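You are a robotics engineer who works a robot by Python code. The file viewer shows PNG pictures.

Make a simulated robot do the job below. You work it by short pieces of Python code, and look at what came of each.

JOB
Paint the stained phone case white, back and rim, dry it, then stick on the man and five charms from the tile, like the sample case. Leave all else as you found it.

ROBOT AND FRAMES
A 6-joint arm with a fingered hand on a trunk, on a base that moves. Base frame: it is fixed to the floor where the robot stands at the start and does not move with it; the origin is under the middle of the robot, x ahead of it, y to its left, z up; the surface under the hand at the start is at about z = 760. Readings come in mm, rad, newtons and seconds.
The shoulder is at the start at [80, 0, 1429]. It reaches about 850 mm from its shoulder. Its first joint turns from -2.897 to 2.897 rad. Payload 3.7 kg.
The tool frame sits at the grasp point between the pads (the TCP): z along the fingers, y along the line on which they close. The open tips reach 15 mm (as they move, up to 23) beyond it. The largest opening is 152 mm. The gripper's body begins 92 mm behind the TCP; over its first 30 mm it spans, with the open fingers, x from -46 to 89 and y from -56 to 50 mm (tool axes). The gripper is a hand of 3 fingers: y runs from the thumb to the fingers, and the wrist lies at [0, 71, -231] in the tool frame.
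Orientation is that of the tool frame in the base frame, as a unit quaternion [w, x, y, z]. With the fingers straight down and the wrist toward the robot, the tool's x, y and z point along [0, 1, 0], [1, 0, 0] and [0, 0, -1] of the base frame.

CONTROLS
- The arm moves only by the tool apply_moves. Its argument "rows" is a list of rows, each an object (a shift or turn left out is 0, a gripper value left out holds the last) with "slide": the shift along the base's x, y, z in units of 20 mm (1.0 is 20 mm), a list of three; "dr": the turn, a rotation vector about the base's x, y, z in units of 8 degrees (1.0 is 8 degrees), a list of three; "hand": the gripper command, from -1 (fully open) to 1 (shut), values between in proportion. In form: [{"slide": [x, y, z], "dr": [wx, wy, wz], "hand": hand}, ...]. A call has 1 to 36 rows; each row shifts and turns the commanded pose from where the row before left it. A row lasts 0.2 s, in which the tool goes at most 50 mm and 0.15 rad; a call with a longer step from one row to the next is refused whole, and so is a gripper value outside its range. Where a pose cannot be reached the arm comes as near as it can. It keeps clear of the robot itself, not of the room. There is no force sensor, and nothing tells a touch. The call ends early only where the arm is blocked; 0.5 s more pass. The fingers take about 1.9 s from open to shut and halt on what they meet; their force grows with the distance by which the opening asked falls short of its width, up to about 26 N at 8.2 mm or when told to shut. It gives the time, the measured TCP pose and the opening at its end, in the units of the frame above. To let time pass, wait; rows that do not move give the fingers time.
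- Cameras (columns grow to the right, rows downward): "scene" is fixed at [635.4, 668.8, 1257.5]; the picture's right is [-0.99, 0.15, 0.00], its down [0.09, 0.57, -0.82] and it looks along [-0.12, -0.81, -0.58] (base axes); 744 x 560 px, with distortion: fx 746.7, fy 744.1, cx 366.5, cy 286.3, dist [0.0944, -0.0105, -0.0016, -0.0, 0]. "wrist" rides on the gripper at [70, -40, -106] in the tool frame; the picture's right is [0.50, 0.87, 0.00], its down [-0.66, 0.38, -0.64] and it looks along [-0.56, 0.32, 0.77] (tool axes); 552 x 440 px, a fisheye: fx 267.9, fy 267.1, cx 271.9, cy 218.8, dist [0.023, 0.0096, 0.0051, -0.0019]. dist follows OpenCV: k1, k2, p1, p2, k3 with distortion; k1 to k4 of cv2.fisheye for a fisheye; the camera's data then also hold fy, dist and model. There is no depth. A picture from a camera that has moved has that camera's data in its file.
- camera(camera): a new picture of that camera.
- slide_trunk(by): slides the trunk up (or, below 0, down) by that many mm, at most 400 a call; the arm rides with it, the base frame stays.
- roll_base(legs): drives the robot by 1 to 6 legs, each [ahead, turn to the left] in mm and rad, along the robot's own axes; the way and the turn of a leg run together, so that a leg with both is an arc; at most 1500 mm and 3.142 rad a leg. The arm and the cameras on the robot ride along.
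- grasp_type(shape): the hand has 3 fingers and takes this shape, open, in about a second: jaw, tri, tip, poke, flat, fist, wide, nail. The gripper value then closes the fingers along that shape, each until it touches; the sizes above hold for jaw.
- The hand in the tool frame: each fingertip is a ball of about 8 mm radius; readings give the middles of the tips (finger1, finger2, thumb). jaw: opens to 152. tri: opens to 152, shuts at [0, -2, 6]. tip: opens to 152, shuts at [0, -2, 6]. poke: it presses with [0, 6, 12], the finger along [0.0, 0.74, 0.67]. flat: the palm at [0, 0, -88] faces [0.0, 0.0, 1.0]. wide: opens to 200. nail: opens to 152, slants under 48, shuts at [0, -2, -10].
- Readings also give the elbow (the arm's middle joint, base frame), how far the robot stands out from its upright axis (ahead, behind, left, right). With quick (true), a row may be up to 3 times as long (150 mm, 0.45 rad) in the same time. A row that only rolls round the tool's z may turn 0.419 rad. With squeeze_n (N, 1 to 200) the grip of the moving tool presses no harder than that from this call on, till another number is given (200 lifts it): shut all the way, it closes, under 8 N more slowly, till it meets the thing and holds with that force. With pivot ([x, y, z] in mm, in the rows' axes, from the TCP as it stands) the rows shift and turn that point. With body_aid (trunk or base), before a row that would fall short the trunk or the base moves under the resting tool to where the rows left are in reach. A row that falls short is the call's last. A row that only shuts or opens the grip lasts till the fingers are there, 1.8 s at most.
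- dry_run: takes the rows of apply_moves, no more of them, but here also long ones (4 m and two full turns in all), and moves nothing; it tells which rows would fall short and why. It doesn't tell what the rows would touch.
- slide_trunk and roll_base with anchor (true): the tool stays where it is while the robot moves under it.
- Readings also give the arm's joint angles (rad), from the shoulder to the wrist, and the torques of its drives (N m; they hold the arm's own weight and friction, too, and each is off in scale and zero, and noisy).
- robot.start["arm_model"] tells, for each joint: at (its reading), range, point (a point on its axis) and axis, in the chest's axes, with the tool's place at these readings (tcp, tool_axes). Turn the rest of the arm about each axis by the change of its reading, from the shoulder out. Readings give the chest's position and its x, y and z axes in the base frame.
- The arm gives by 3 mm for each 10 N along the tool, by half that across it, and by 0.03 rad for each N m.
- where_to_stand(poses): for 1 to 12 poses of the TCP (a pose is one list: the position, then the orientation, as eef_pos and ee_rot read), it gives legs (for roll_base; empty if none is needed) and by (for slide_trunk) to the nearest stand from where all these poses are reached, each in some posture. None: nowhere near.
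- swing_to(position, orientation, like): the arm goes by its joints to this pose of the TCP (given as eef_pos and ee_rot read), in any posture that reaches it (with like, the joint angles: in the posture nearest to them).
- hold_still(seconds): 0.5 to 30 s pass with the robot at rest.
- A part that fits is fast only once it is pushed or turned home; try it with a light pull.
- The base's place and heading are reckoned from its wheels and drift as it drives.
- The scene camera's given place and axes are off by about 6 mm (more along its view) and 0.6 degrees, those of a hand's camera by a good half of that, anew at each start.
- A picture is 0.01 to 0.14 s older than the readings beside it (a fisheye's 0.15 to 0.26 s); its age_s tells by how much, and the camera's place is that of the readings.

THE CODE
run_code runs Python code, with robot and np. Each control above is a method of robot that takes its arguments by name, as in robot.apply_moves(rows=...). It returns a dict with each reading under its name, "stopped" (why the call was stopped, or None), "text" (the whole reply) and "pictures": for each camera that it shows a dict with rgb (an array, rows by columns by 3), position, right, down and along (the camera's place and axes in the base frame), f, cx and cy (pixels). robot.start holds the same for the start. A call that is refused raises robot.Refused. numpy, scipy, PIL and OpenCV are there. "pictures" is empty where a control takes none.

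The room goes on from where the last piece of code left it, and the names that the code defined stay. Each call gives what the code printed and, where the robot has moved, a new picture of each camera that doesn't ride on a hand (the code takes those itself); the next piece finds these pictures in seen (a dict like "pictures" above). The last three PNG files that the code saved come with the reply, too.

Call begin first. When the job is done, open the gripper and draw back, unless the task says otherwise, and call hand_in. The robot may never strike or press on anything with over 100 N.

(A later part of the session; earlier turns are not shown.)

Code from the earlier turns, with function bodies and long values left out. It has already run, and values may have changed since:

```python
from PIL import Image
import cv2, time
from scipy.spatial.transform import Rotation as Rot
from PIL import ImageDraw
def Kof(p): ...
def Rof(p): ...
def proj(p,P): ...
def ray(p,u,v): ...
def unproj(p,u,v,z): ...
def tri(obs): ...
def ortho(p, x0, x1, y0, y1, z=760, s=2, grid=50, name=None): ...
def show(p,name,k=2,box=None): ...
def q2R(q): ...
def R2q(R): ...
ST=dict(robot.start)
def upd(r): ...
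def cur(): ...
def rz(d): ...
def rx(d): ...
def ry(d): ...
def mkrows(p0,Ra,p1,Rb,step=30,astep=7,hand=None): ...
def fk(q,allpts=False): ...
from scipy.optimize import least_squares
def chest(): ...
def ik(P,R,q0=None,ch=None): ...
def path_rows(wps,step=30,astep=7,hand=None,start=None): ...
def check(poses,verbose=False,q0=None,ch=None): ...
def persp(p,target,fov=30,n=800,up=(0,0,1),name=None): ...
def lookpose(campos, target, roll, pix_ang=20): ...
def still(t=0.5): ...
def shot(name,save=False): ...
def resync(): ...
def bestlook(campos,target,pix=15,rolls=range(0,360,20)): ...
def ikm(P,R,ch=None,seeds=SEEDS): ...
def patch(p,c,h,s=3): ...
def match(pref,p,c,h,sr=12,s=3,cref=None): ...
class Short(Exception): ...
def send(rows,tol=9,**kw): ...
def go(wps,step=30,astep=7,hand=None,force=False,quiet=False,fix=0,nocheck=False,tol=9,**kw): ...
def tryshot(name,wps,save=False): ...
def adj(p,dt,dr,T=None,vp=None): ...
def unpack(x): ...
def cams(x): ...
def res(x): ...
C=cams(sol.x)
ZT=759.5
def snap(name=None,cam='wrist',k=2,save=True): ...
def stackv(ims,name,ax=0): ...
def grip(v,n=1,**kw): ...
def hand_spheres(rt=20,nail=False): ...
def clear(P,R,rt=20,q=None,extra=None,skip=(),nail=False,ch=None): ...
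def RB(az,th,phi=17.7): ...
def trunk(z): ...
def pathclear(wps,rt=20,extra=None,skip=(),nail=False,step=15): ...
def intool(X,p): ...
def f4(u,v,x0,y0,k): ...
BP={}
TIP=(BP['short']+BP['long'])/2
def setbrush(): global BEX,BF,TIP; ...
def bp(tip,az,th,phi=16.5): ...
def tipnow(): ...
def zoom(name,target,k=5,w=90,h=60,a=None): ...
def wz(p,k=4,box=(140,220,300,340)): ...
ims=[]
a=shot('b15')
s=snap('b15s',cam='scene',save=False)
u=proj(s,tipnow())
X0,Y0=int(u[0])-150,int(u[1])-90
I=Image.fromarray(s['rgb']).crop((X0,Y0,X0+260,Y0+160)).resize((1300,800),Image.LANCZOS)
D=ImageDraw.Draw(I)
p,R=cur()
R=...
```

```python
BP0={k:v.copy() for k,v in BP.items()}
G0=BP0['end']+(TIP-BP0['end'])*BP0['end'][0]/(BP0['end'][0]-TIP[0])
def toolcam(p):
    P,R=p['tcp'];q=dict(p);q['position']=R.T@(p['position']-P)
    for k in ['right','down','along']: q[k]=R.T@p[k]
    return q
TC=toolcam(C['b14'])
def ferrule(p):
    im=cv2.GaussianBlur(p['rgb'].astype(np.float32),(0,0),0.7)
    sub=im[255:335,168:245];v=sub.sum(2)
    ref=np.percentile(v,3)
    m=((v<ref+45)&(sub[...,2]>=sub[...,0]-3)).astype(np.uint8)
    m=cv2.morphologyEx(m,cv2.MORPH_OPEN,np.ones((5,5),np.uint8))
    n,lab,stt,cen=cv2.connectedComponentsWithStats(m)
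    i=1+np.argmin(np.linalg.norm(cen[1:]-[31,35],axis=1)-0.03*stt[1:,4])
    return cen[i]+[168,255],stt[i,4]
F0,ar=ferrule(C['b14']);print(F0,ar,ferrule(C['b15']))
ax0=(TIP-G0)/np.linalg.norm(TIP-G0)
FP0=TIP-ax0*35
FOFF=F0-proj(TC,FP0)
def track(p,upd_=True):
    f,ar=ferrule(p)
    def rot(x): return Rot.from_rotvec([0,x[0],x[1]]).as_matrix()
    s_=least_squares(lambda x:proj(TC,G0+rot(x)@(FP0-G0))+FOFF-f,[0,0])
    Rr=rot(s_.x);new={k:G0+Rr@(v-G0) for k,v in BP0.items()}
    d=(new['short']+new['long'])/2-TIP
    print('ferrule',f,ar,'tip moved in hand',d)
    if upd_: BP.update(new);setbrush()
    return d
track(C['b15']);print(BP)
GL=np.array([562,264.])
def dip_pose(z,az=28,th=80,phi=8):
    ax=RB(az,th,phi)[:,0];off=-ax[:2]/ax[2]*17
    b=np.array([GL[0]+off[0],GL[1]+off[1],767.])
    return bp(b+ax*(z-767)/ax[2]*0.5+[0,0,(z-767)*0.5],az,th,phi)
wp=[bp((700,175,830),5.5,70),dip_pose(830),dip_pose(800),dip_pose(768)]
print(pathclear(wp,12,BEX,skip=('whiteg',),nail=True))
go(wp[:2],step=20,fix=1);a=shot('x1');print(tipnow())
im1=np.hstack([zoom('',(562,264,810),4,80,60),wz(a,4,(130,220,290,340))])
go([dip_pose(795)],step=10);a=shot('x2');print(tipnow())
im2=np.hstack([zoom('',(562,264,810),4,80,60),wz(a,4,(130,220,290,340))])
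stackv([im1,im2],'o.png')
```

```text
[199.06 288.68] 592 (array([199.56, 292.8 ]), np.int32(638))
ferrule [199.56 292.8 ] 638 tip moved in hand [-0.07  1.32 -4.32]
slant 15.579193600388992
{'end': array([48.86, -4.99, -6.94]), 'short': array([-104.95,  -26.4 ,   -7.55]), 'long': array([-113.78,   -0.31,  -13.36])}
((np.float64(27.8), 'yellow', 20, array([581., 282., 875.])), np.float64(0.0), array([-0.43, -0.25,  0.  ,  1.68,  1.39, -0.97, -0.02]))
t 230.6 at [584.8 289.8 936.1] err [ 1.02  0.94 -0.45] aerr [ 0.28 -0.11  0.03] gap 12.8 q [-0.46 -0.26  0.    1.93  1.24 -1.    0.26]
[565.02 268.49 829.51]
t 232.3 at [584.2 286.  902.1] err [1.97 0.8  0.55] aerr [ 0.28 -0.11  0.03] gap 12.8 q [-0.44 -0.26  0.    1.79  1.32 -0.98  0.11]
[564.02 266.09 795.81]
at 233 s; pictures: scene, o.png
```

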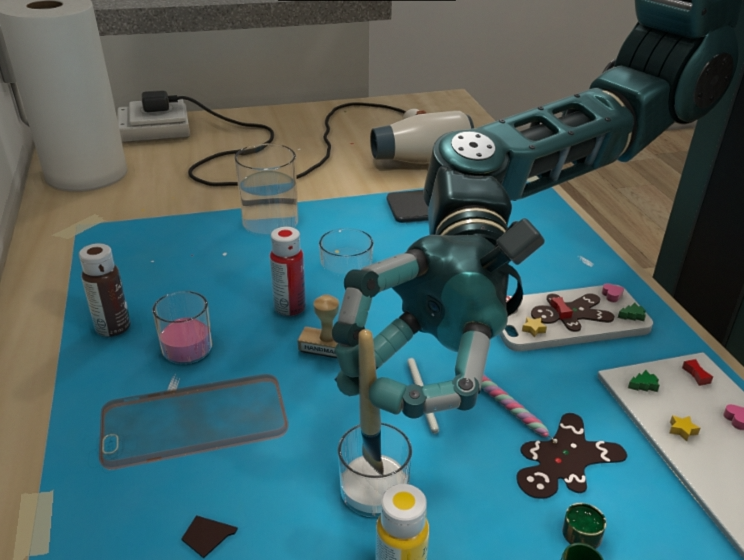

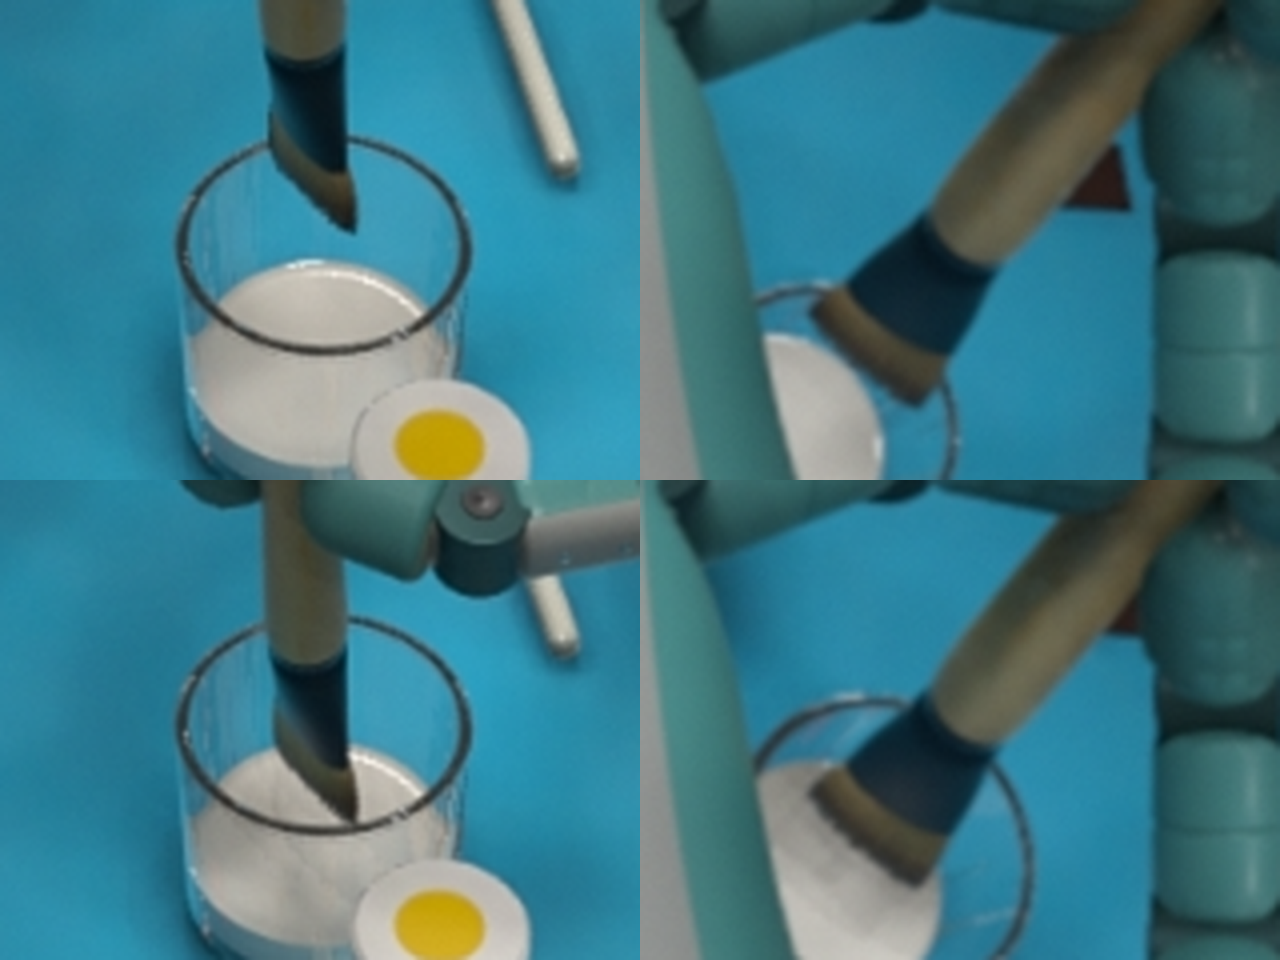

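```python
def duo(target,w=80,h=60):
    a=shot('x');return np.hstack([zoom('',target,4,w,h),wz(a,4,(130,340-2*h,290,340))])
go([dip_pose(769)],step=6);print(tipnow());im1=duo((562,264,800));still(1)
go([dip_pose(800)],step=8);print(tipnow());im2=duo((562,264,800))
stackv([im1,im2],'o.png'); track(C['x'],False)
```

```text
t 234.2 at [583.2 283.4 875.5] err [ 2.13  0.91 -0.05] aerr [ 0.28 -0.11  0.03] gap 12.8 q [-0.43 -0.25  0.    1.68  1.39 -0.97 -0.02]
[562.92 262.09 768.81]
t 236.8 at [584.3 286.  904.9] err [ 1.85  0.28 -1.65] aerr [0.16 0.02 0.1 ] gap 12.8 q [-0.44 -0.26  0.    1.81  1.31 -0.99  0.12]
[563.8  264.43 798.3 ]
ferrule [200.02 291.51] 612 tip moved in hand [-0.03  0.19  1.62]
at 237 s; pictures: scene, o.png
```

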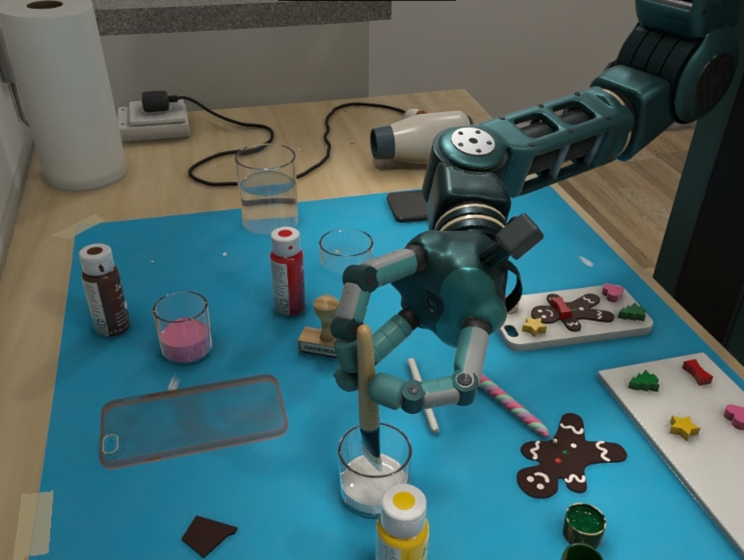

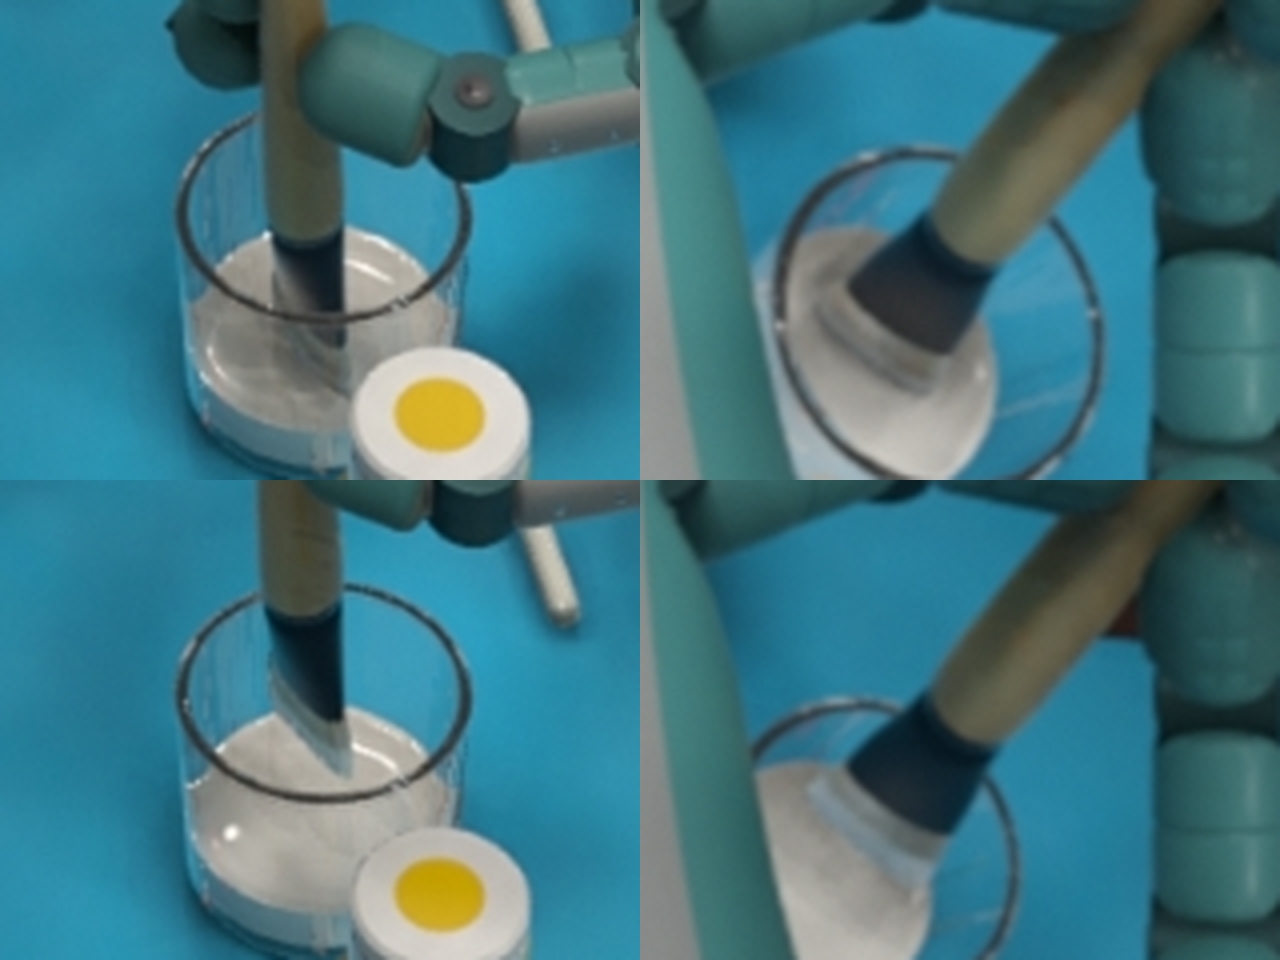

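```python
from scipy.ndimage import map_coordinates,gaussian_filter1d
DIM=dict(L=156.5,W=78.,r=11.,H=10.5)
def outline(L,W,r,ds=4):
    pts=[];a,b=L/2-r,W/2-r
    for (cx,cy,a0) in [(a,b,0),(-a,b,90),(-a,-b,180),(a,-b,270)]:
        for t in np.radians(a0+np.array([15,45,75.])): pts.append((cx+r*np.cos(t),cy+r*np.sin(t),np.cos(t),np.sin(t)))
    for u in np.linspace(-a,a,int(2*a/ds)): pts+=[(u,W/2,0,1),(u,-W/2,0,-1)]
    for v in np.linspace(-b,b,int(2*b/ds)): pts+=[(L/2,v,1,0),(-L/2,v,-1,0)]
    return np.array(pts)
def edges(p,cp,sr=6,dim=DIM):
    O=outline(dim['L'],dim['W'],dim['r']);Rr=rz(cp[2])[:2,:2]
    X=O[:,:2]@Rr.T+cp[:2];N=O[:,2:]@Rr.T
    far=((p['position'][:2]-X)*N).sum(1)<0
    z=np.where(far,ZT+dim['H']-0.3,ZT+0.3)
    t=np.arange(-sr,sr+.01,0.25)
    Pn=np.concatenate([X[:,None,:]+t[None,:,None]*N[:,None,:],np.broadcast_to(z[:,None,None],(len(X),len(t),1))],2)
    uv=proj(p,Pn);im=p['rgb'].astype(float);red=im[...,0]/(im.sum(2)+1)
    prof=map_coordinates(red,[uv[...,1],uv[...,0]],order=1,mode='nearest')
    g=-gaussian_filter1d(prof,2.5,axis=1,order=1);k=g.argmax(1)
    ok=(g.max(1)>0.004)&(k>2)&(k<len(t)-3)&(prof[:,-1]<0.17)&(uv.min((1,2))>0)
    return X[ok]+t[k[ok],None]*N[ok],z[ok],far[ok]
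def sdf(X,cp,L,W,r):
    q=np.abs((X-cp[:2])@rz(cp[2])[:2,:2])-[L/2-r,W/2-r]
    return np.linalg.norm(np.maximum(q,0),axis=1)+np.minimum(q.max(1),0)-r
def fitcase(ps,cp,freedim=False,verbose=True):
    cp=np.array(cp,float);d=dict(DIM)
    for sr in [10,5,3]:
        E=np.vstack([edges(p,cp,sr,d)[0] for p in ps])
        if freedim:
            s_=least_squares(lambda x:sdf(E,x[:3],*x[3:]),np.r_[cp,d['L'],d['W'],d['r']],loss='cauchy',f_scale=0.7);cp=s_.x[:3];d.update(L=s_.x[3],W=s_.x[4],r=s_.x[5])
        else:
            s_=least_squares(lambda x:sdf(E,x,d['L'],d['W'],d['r']),cp,loss='cauchy',f_scale=0.7);cp=s_.x
    if verbose: print('case',cp,'n',len(E),'med',np.round(np.median(np.abs(s_.fun)),2),d if freedim else '')
    return cp
for n in ['k1','k4','sc1']: fitcase([C[n]],(716,165,5.5),True)
fitcase([C['k1'],C['k2'],C['k4'],C['sc1']],(716,165,5.5),True)
s=snap(cam='scene');CP=fitcase([s],(710,163,5.5))
for n in ['c0','c1','c2','m11']: fitcase([C[n]],(320,63,3),True)
```

```text
case [716.06 164.82   6.59] n 104 med 0.04 {'L': np.float64(157.4635393160847), 'W': np.float64(78.33524464512398), 'r': np.float64(12.099277708059942), 'H': 10.5}
case [714.73 165.15   6.45] n 102 med 0.05 {'L': np.float64(158.39658188582877), 'W': np.float64(76.32993786443217), 'r': np.float64(13.0556989340276), 'H': 10.5}
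case [715.24 166.67   6.6 ] n 103 med 0.2 {'L': np.float64(158.22810116865173), 'W': np.float64(75.59325696049488), 'r': np.float64(11.25689956439849), 'H': 10.5}
case [715.73 165.62   6.52] n 372 med 0.72 {'L': np.float64(157.5994654678655), 'W': np.float64(77.22553106279429), 'r': np.float64(11.759309703670501), 'H': 10.5}
case [709.4  162.54   6.37] n 103 med 0.6 
case [320.25  63.47   3.82] n 104 med 0.01 {'L': np.float64(162.0949350238623), 'W': np.float64(81.22856961385453), 'r': np.float64(13.300901074713591), 'H': 10.5}
case [320.23  62.98   3.86] n 71 med 0.0 {'L': np.float64(161.50714343657705), 'W': np.float64(81.26134867611218), 'r': np.float64(13.537538186499617), 'H': 10.5}
case [320.34  63.02   3.76] n 96 med 0.01 {'L': np.float64(161.5654033230876), 'W': np.float64(81.40287489474099), 'r': np.float64(13.399313632623027), 'H': 10.5}
case [320.12  62.59   3.78] n 62 med 0.01 {'L': np.float64(161.5871294478896), 'W': np.float64(82.01824784029931), 'r': np.float64(13.641427051692608), 'H': 10.5}
at 237 s; pictures: none, as the robot has not moved
```

```python
DIM.update(L=158.,W=77.3,r=12.)
CP=np.array([709.7,162.0,6.45]);ZC=770.0
def cw(u,v,z): 
    xy=rz(CP[2])[:2,:2]@np.array([u,v])+CP[:2];return np.array([xy[0],xy[1],z])
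go([dip_pose(830)],step=10)
go([bp(cw(-50,0,830),CP[2],75),bp(cw(-50,0,778),CP[2],75)],step=20,fix=1)
a=shot('x');track(a,False)
ims=[]
for z in [774,772,770.5]:
    go([bp(cw(-50,0,z),CP[2],75)],step=3,quiet=True);print(z,tipnow())
    ims.append(duo(cw(-40,0,770),80,45))
stackv(ims,'o.png')
```

```text
t 238.5 at [585.5 290.  935.1] err [ 1.72  1.14 -1.45] aerr [ 0.18 -0.05  0.13] gap 12.8 q [-0.45 -0.26  0.    1.93  1.24 -1.01  0.26]
t 241.7 at [694.4 184.9 879.8] err [ 0.67 -1.24  0.67] aerr [-0.08  0.24  0.18] gap 12.7 q [-0.21 -0.14  0.    1.74  1.04 -0.94  0.34]
ferrule [199.92 291.09] 600 tip moved in hand [-0.03  0.02  2.04]
774 [659.27 157.4  774.35]
772 [659.87 155.5  773.05]
770.5 [659.97 156.1  771.05]
at 245 s; pictures: scene, o.png
```

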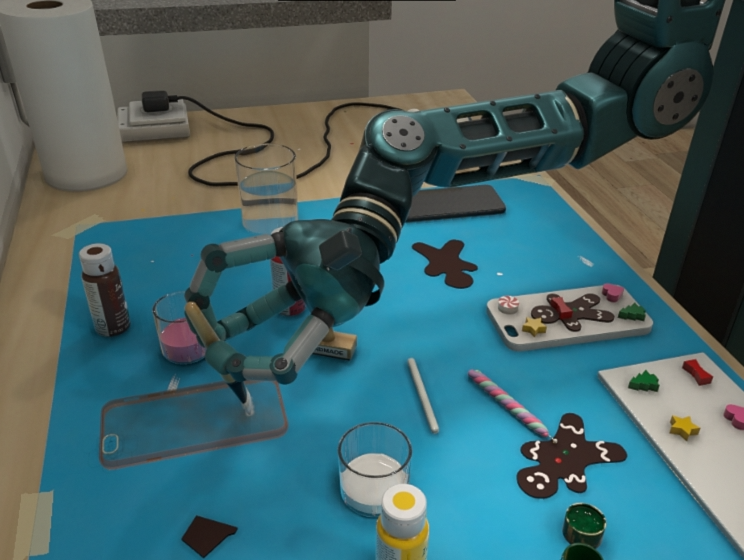

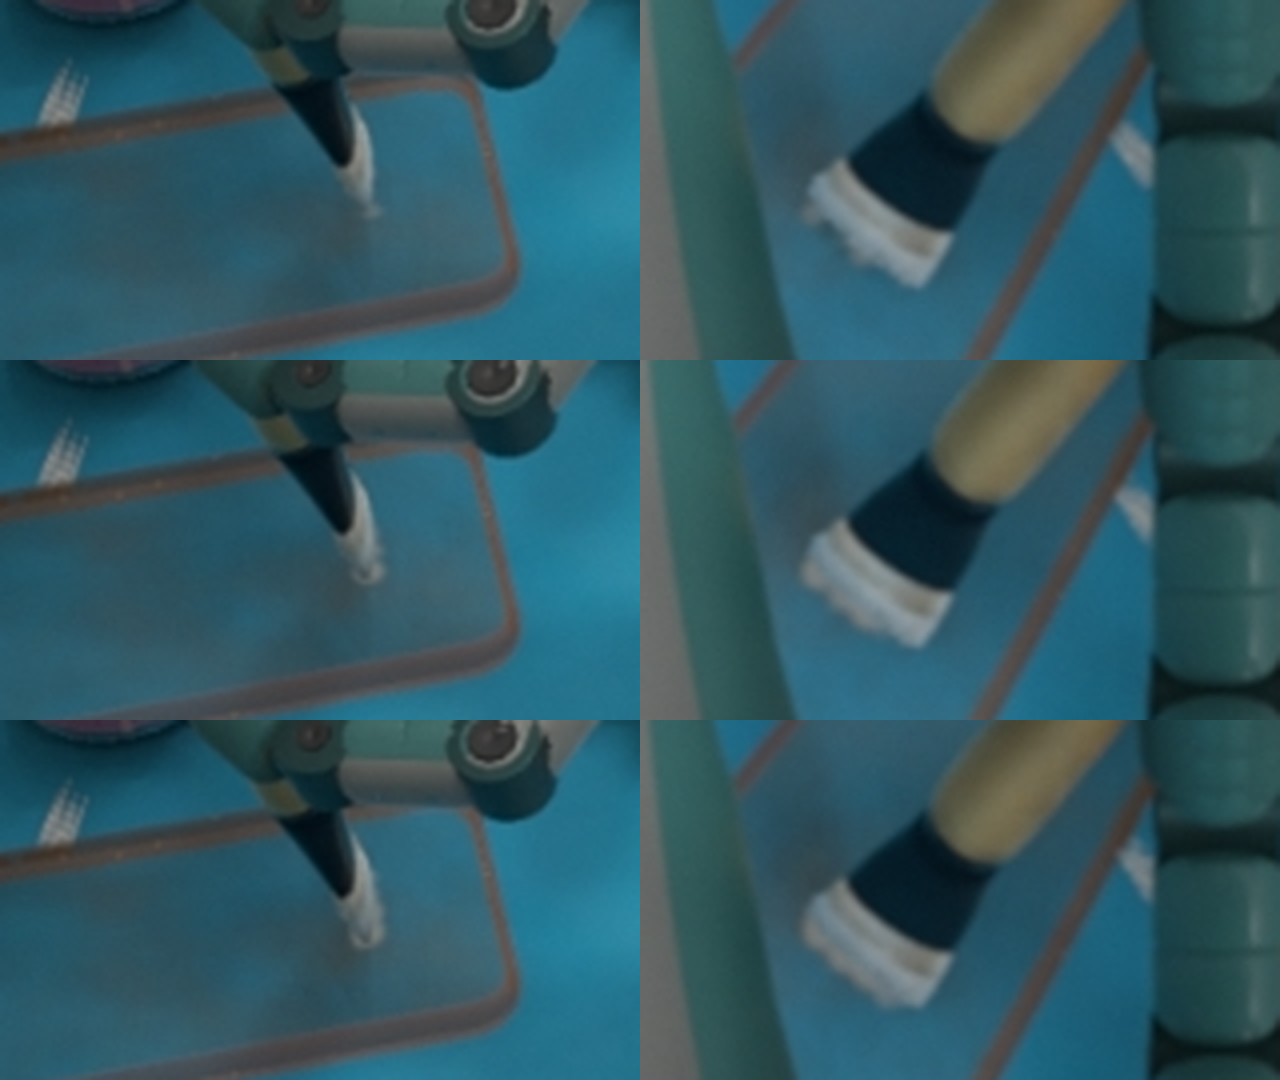

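```python
go([bp(cw(-50,0,771.8),CP[2],75),bp(cw(55,0,771.8),CP[2],75)],step=5);print(tipnow())
go([bp(cw(55,0,800),CP[2],75),bp(cw(-70,40,830),CP[2]+10,75)],step=15)
def look(name='o.png',k=6):
    still(0.5);s=snap('last_s',cam='scene',save=False);u=proj(s,cw(0,0,765));x0,y0=int(u[0])-115,int(u[1])-65
    Image.fromarray(s['rgb']).crop((x0,y0,x0+230,y0+130)).resize((230*k,130*k),Image.LANCZOS).save(name);return s
s=look();fitcase([s],CP)
a=snap('x');track(a,False)
```

```text
t 250.1 at [799.1 198.4 873. ] err [1.04 0.46 0.07] aerr [-0.08  0.24  0.18] gap 12.7 q [-0.19  0.17  0.    1.35  1.09 -0.93  0.25]
[765.07 168.4  772.05]
t 252.8 at [664.2 228.9 932.6] err [ 0.52 -0.14  1.47] aerr [-0.32  0.34  0.05] gap 12.8 q [-0.28 -0.14  0.    1.95  0.98 -1.15  0.48]
case [709.16 162.77   6.38] n 100 med 0.3 
ferrule [200.06 290.9 ] 613 tip moved in hand [-0.03  0.12  2.31]
at 253 s; pictures: scene, o.png, x.png
```

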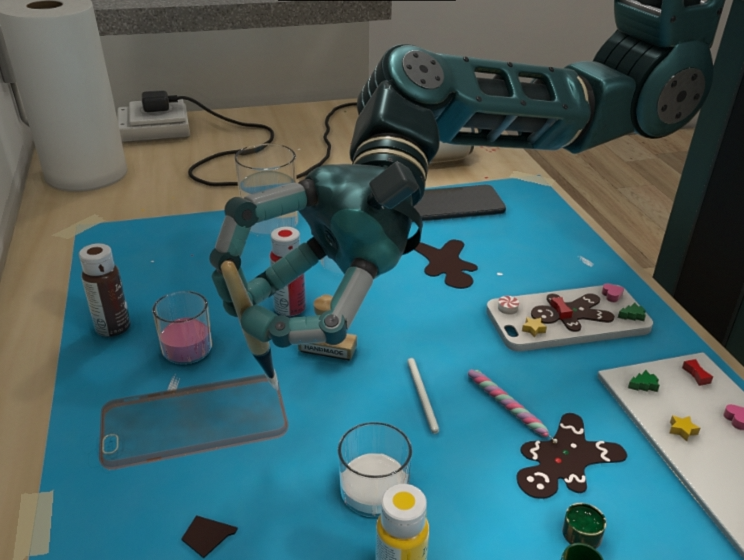

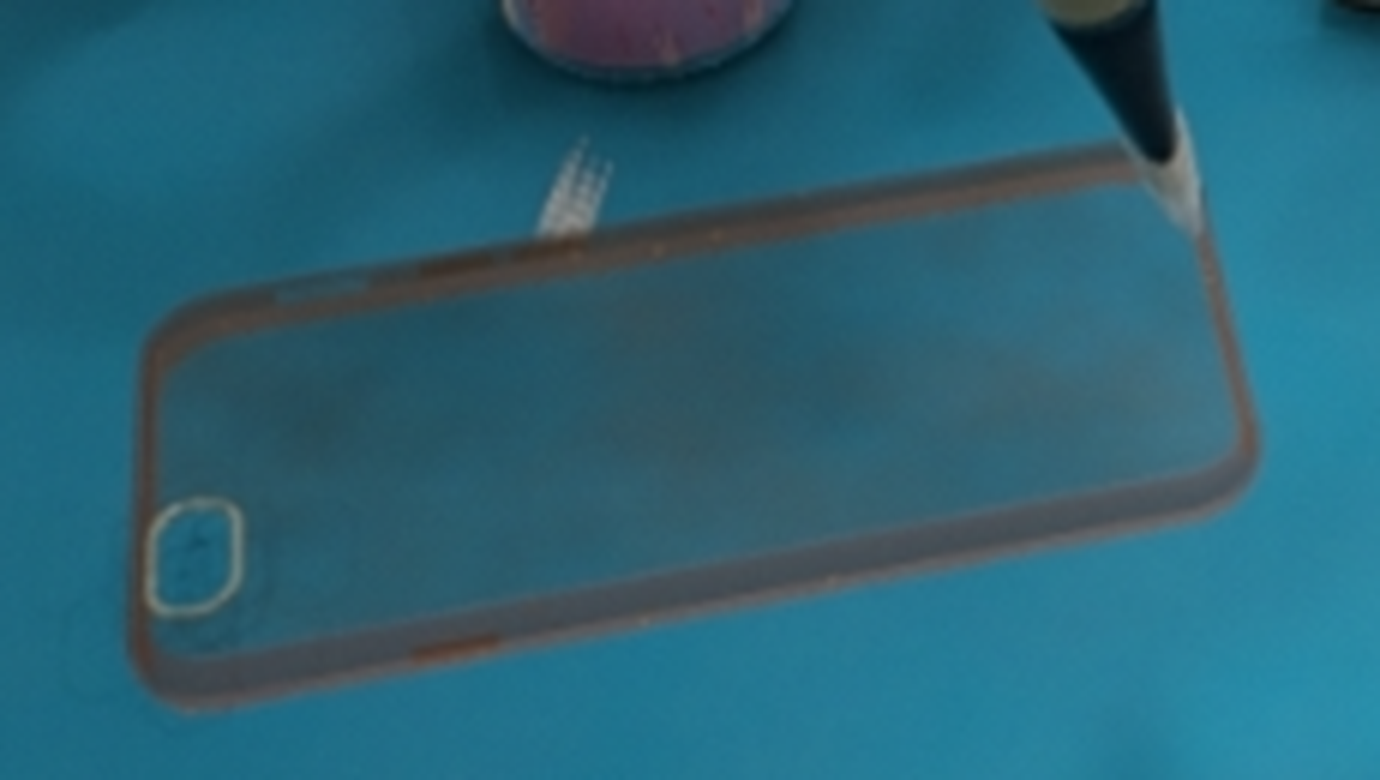

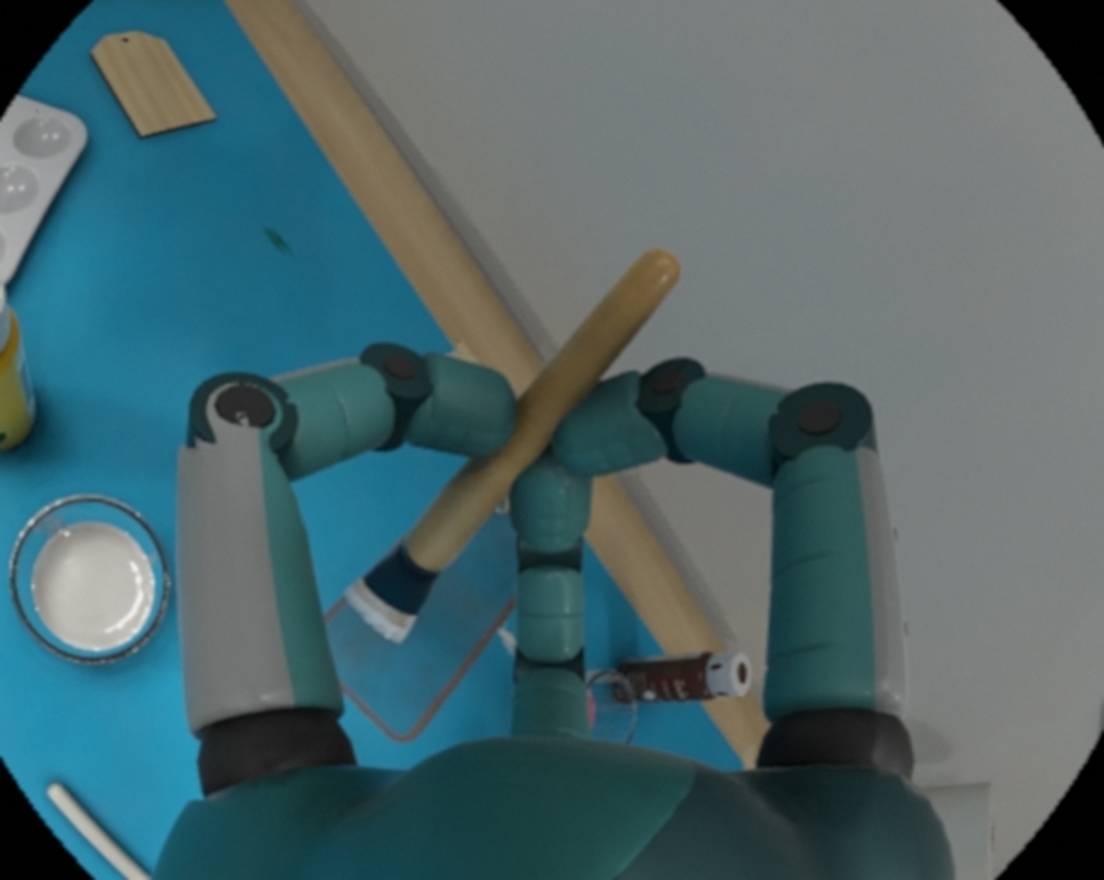

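```python
track(a)
TH=82
for u,z in [(-55,770),(-35,769),(-15,768)]:
    go([bp(cw(u,0,778),CP[2],TH)],step=20,quiet=True)
    go([bp(cw(u,0,z),CP[2],TH)],step=3,quiet=True);print(z,tipnow());a=shot('x');track(a,False)
    go([bp(cw(u,0,778),CP[2],TH)],step=5,quiet=True)
go([bp(cw(-90,40,830),CP[2]+10,75)],step=15)
s=look();fitcase([s],CP)
a=snap('x',save=False);track(a,False)
```

```text
ferrule [200.06 290.9 ] 613 tip moved in hand [-0.03  0.12  2.31]
slant 15.57919360038898
770 [654.23 157.65 771.97]
ferrule [200.03 290.47] 599 tip moved in hand [ 0.01 -0.12  0.45]
769 [675.6  158.68 771.36]
ferrule [199.96 290.44] 605 tip moved in hand [ 0.01 -0.19  0.46]
768 [695.2  161.63 768.19]
ferrule [200.02 290.66] 612 tip moved in hand [ 0.   -0.09  0.25]
t 264.7 at [644.6 225.5 933.1] err [ 0.82 -1.23  2.14] aerr [-0.2   0.39  0.26] gap 12.8 q [-0.29 -0.2   0.    2.01  0.96 -1.15  0.51]
case [709.19 162.83   6.32] n 101 med 0.25 
ferrule [200.38 290.31] 585 tip moved in hand [-0.01  0.19  0.79]
at 265 s; pictures: scene, o.png
```

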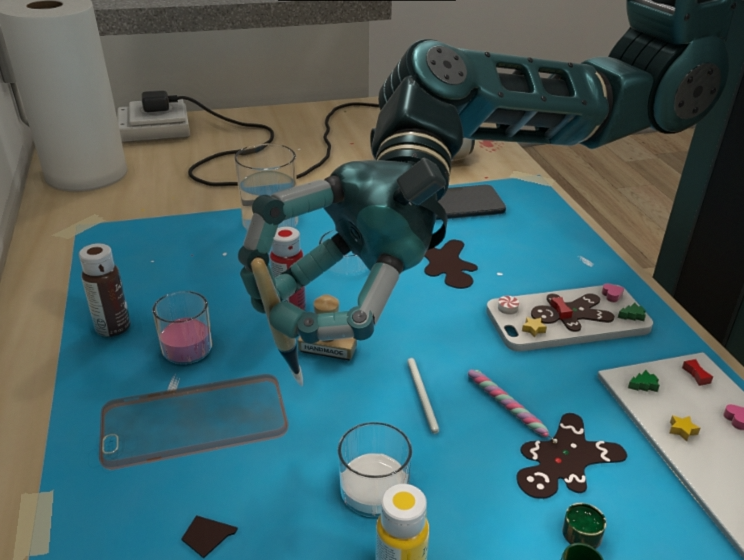

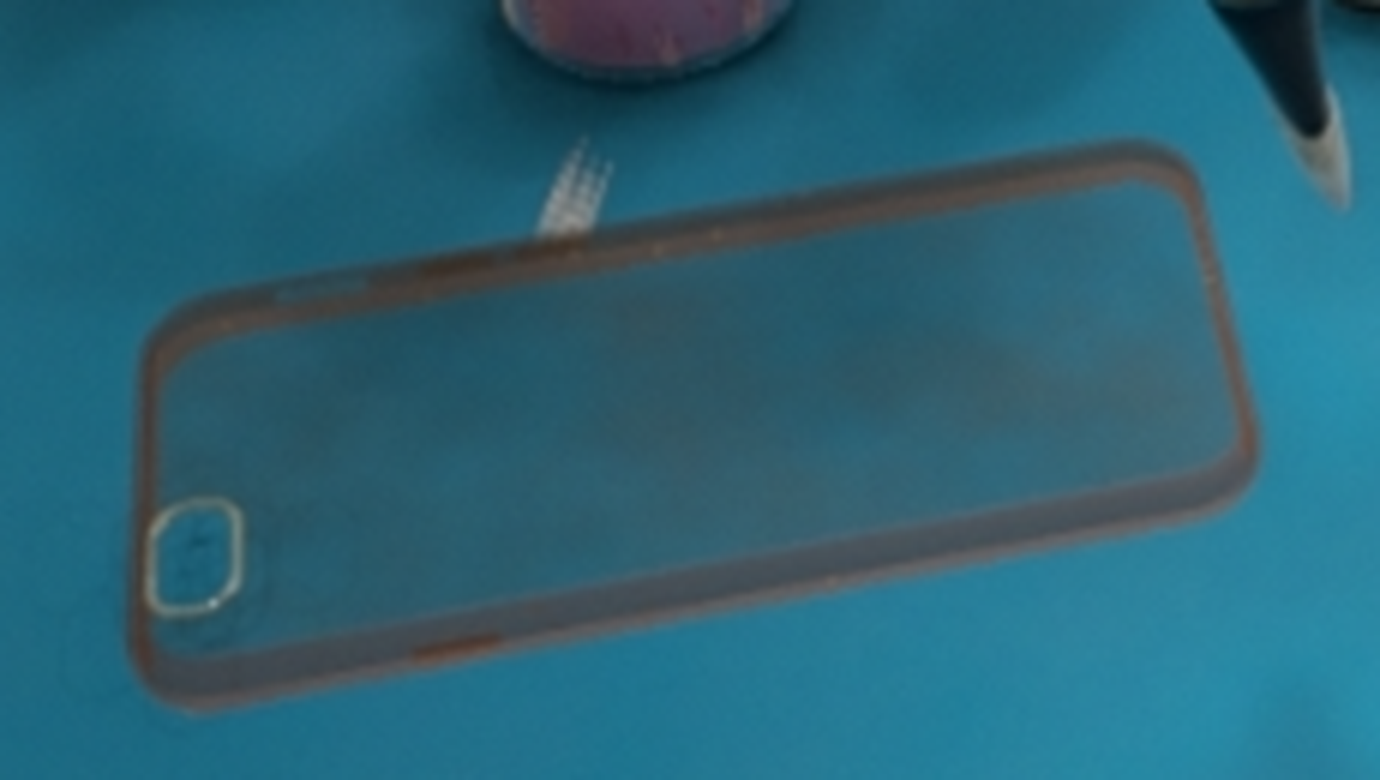

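```python
TH=85
def duo2(target):
    a=shot('x');s=snap(cam='scene');u=proj(s,target);x0,y0=int(u[0])-40,int(u[1])-28
    I=Image.fromarray(s['rgb']).crop((x0,y0,x0+80,y0+50)).resize((640,400),Image.LANCZOS);D=ImageDraw.Draw(I);p,R=cur()
    for k in ['short','long']:
        v=(proj(s,p+R@BP[k])-[x0,y0]+.5)*8;D.ellipse([v[0]-2,v[1]-2,v[0]+2,v[1]+2],outline=(255,0,0))
    return np.hstack([np.array(I),wz(a,5,(160,265,250,345))])
go([bp(cw(-30,0,778),CP[2]+15,TH)],step=20,fix=1)
ims=[]
for z in [770,767.5,765.5]:
    go([bp(cw(-30,0,z),CP[2]+15,TH)],step=3,quiet=True);print(z,tipnow(),ST['joint torques']);ims.append(duo2(cw(-30,0,770)));track(C['x'],False)
stackv(ims,'o2.png')
go([bp(cw(-30,0,778),CP[2]+15,TH),bp(cw(-90,40,830),CP[2]+10,75)],step=15)
s=look();fitcase([s],CP)
```

```text
t 267.1 at [687.6 188.3 884.5] err [-0.3  -1.11  0.68] aerr [0.06 0.14 0.06] gap 12.8 q [-0.04 -0.08  0.    1.57  1.27 -1.23 -0.12]
770 [678.7  157.99 769.34] [0.82, 4.62, 0.64, 4.77, 1.01, 0.07, -0.13]
ferrule [200.05 290.09] 606 tip moved in hand [ 0.01 -0.17  0.89]
767.5 [681.29 158.77 769.69] [0.77, 4.57, 0.86, 4.13, 0.56, 0.19, 0.08]
ferrule [199.92 290.32] 606 tip moved in hand [ 0.01 -0.25  0.58]
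765.5 [681.7  159.24 769.27] [0.32, 2.33, 0.48, 2.54, -0.23, 0.15, 0.51]
ferrule [199.96 290.87] 615 tip moved in hand [ 0.01 -0.11 -0.02]
t 271.8 at [643.6 224.9 930.4] err [-0.18 -1.83 -0.56] aerr [0.16 0.08 0.36] gap 12.8 q [-0.28 -0.2   0.    2.    0.98 -1.14  0.49]
case [709.19 162.73   6.4 ] n 101 med 0.26
at 272 s; pictures: scene, o2.png, o.png
```

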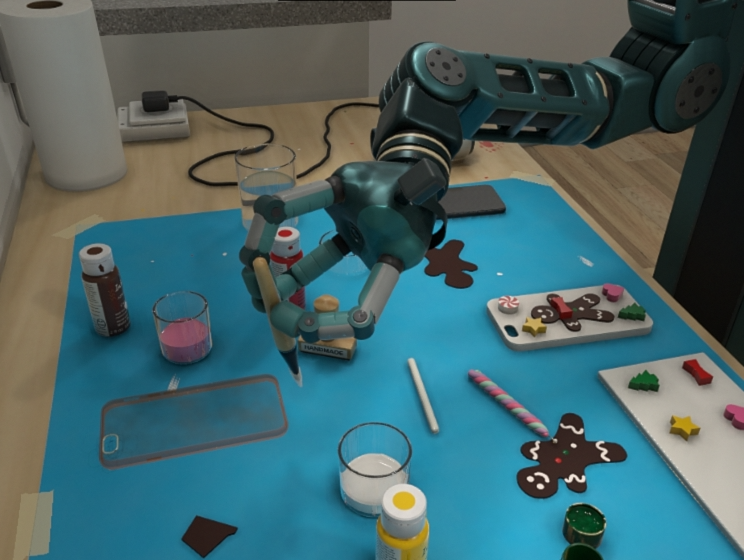

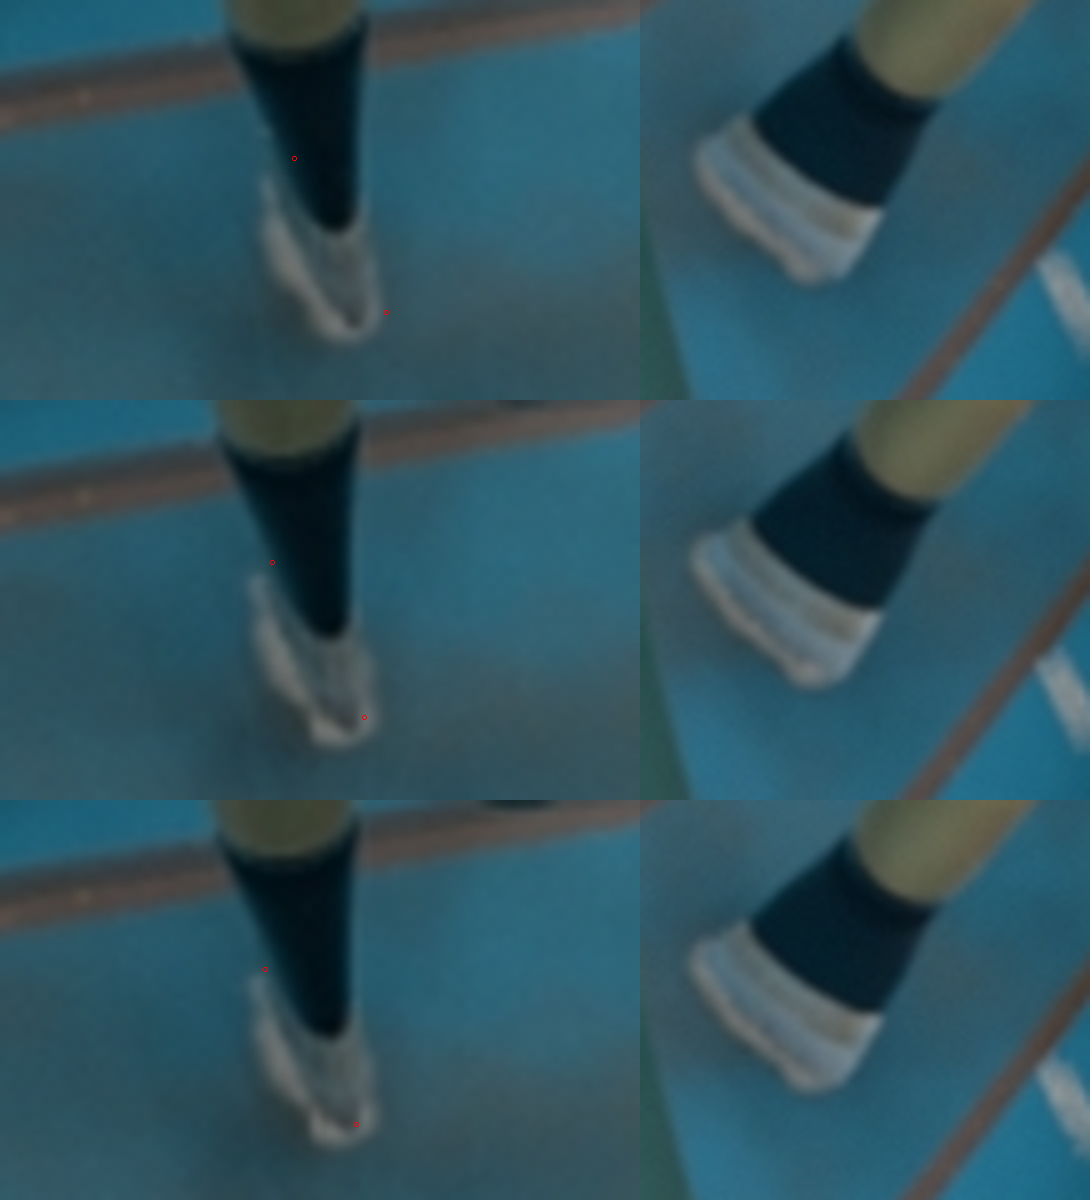

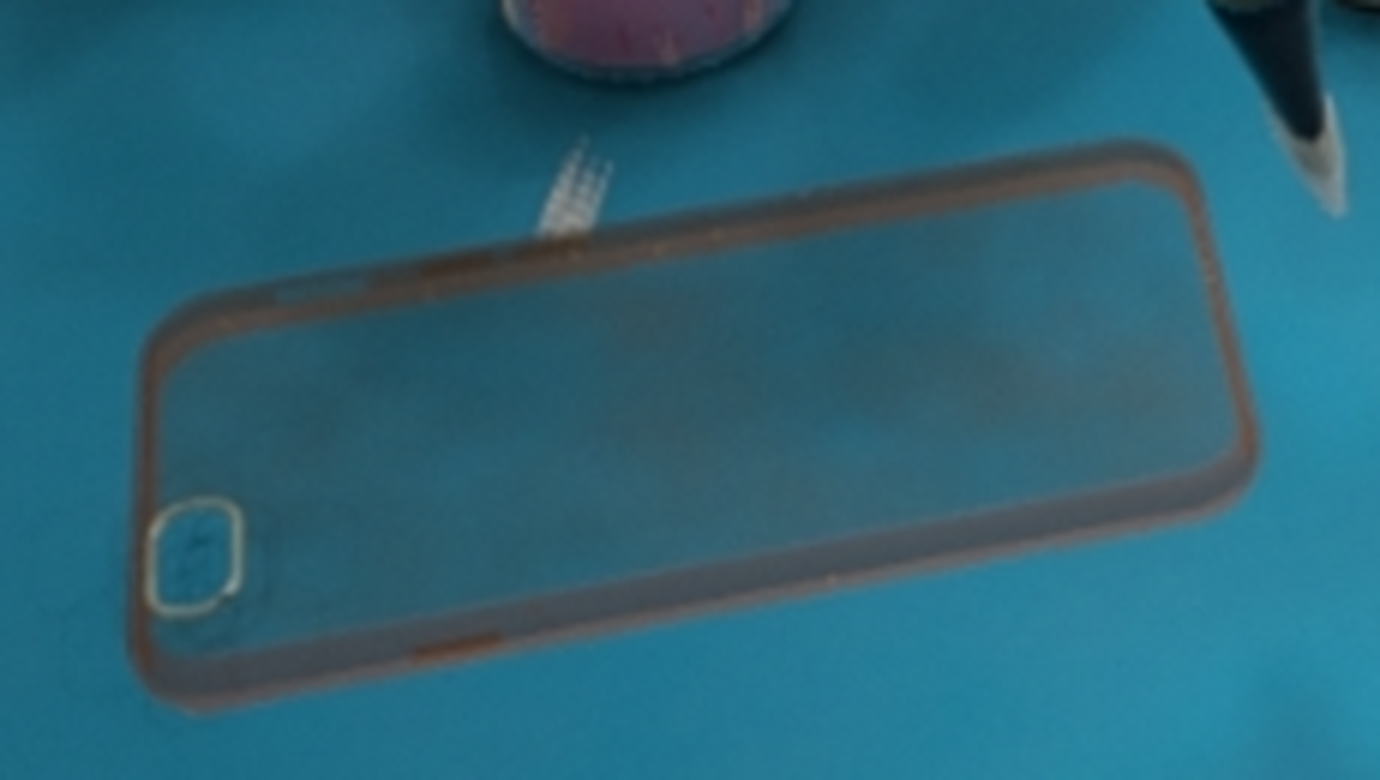

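```python
TH=70
go([bp(cw(-55,0,778),CP[2],TH)],step=20,fix=1);print(tipnow())
go([bp(cw(-55,0,768.3),CP[2],TH)],step=3);print(tipnow());i1=duo2(cw(-55,0,770))
go([bp(cw(-25,0,768.3),CP[2],TH)],step=3);print(tipnow());i2=duo2(cw(-35,0,770));track(C['x'],False)
stackv([i1,i2],'o2.png')
go([bp(cw(-25,0,780),CP[2],TH,),bp(cw(-90,40,830),CP[2]+10,75)],step=15)
s=look();fitcase([s],CP);a=snap('x',save=False);track(a,False)
```

```text
t 274.5 at [697.9 186.6 873.8] err [ 0.57  0.11 -1.57] aerr [0.08 0.06 0.19] gap 12.8 q [-0.21 -0.11  0.    1.76  0.95 -1.02  0.51]
[655.61 155.94 776.43]
t 275.8 at [698.8 187.5 866.8] err [1.47 1.01 1.13] aerr [-0.35 -0.36  0.17] gap 12.8 q [-0.22 -0.1   0.    1.72  0.96 -0.99  0.48]
[657.23 156.12 769.35]
t 278.9 at [728.  191.4 865. ] err [ 0.86  1.54 -0.67] aerr [-0.5   0.1   0.18] gap 13.5 q [-0.21 -0.02  0.    1.63  0.96 -1.    0.47]
[685.65 159.75 767.97]
ferrule [199.95 295.65] 668 tip moved in hand [ 0.1   0.78 -5.32]
t 281.6 at [644.7 228.6 929.6] err [ 0.92  1.87 -1.36] aerr [-0.24  0.16  0.03] gap 13.5 q [-0.3  -0.2   0.    2.    0.96 -1.13  0.51]
case [702.4  160.08   5.32] n 55 med 0.55 
ferrule [200.33 291.56] 598 tip moved in hand [-0.02  0.39 -0.62]
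at 282 s; pictures: scene, o2.png, o.png
```

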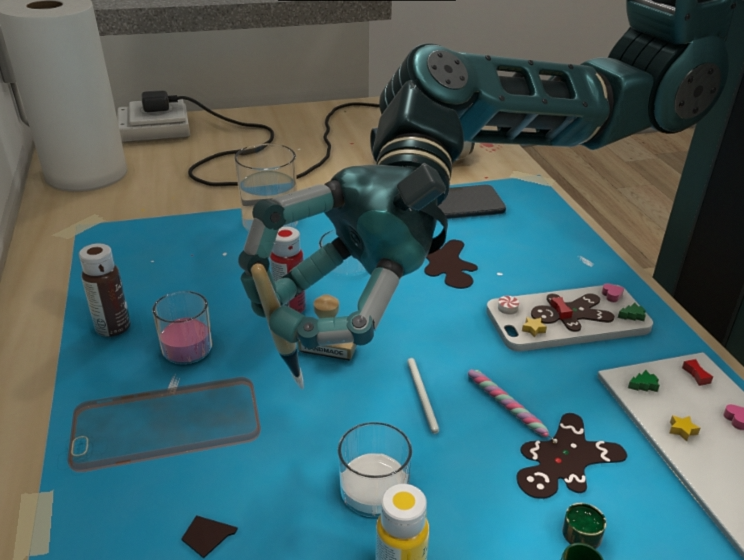

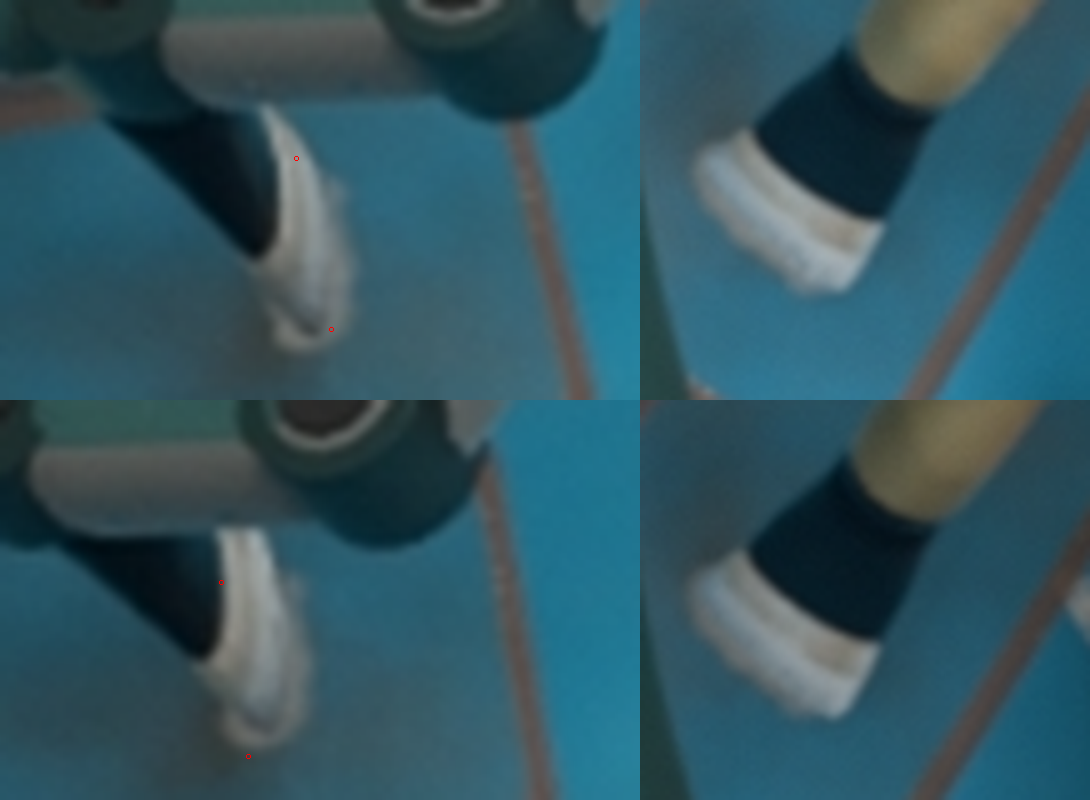

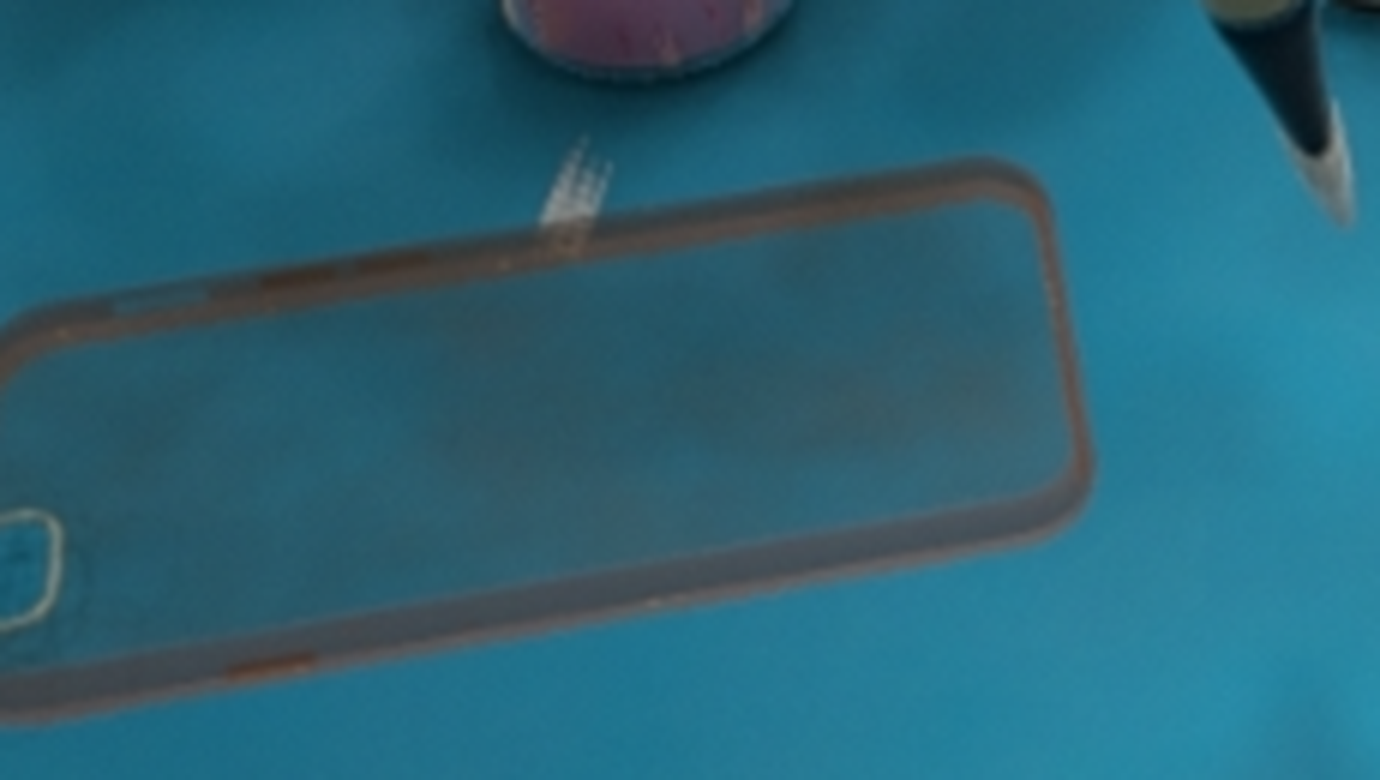

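```python
CP=fitcase([s],(733,165,6.5))
def caseview(p,cp,z=769.5,s=5,mu=92,mv=52):
    u=mu-(np.arange(int(2*mu*s))+.5)/s;v=mv-(np.arange(int(2*mv*s))+.5)/s
    U,V=np.meshgrid(u,v,indexing='ij');XY=np.stack([U,V],-1)@rz(cp[2])[:2,:2].T+cp[:2]
    uv=proj(p,np.concatenate([XY,np.full(U.shape+(1,),z)],-1)).astype(np.float32)
    return cv2.remap(p['rgb'],uv[...,0],uv[...,1],cv2.INTER_CUBIC)
A=caseview(C['sc1'],np.array([715.24,166.67,6.6]));B=caseview(s,CP)
def boost(im): return np.clip((im[...,0].astype(float)-30)*5,0,255).astype(np.uint8)[...,None].repeat(3,2)
stackv([A,B,boost(A),boost(B)],'o.png',1)
print(A[200:700,150:370].mean((0,1)),B[200:700,150:370].mean((0,1)))
```

```text
case [733.11 162.79   5.39] n 102 med 0.31 
[ 42.78  92.06 108.32] [ 40.87  87.06 102.02]
at 282 s; pictures: none, as the robot has not moved
```

```python
import os
stackv([A,B,boost(A),boost(B)],'cmp1.png',1); print(os.getcwd(),os.path.getsize('cmp1.png'),A.shape)
```

```text
/workdir/runs/start0 696774 (920, 520, 3)
at 282 s; pictures: none, as the robot has not moved
```

```python
def stackv(ims,name,ax=0):
    I=Image.fromarray(np.concatenate(ims,ax));k=min(1,1650/I.width,1450/I.height)
    if k<1: I=I.resize((int(I.width*k),int(I.height*k)),Image.LANCZOS)
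    I.save(name)
stackv([A,B,boost(A),boost(B)],'cmp1.png',1)
```

```text
at 282 s; pictures: cmp1.png
```

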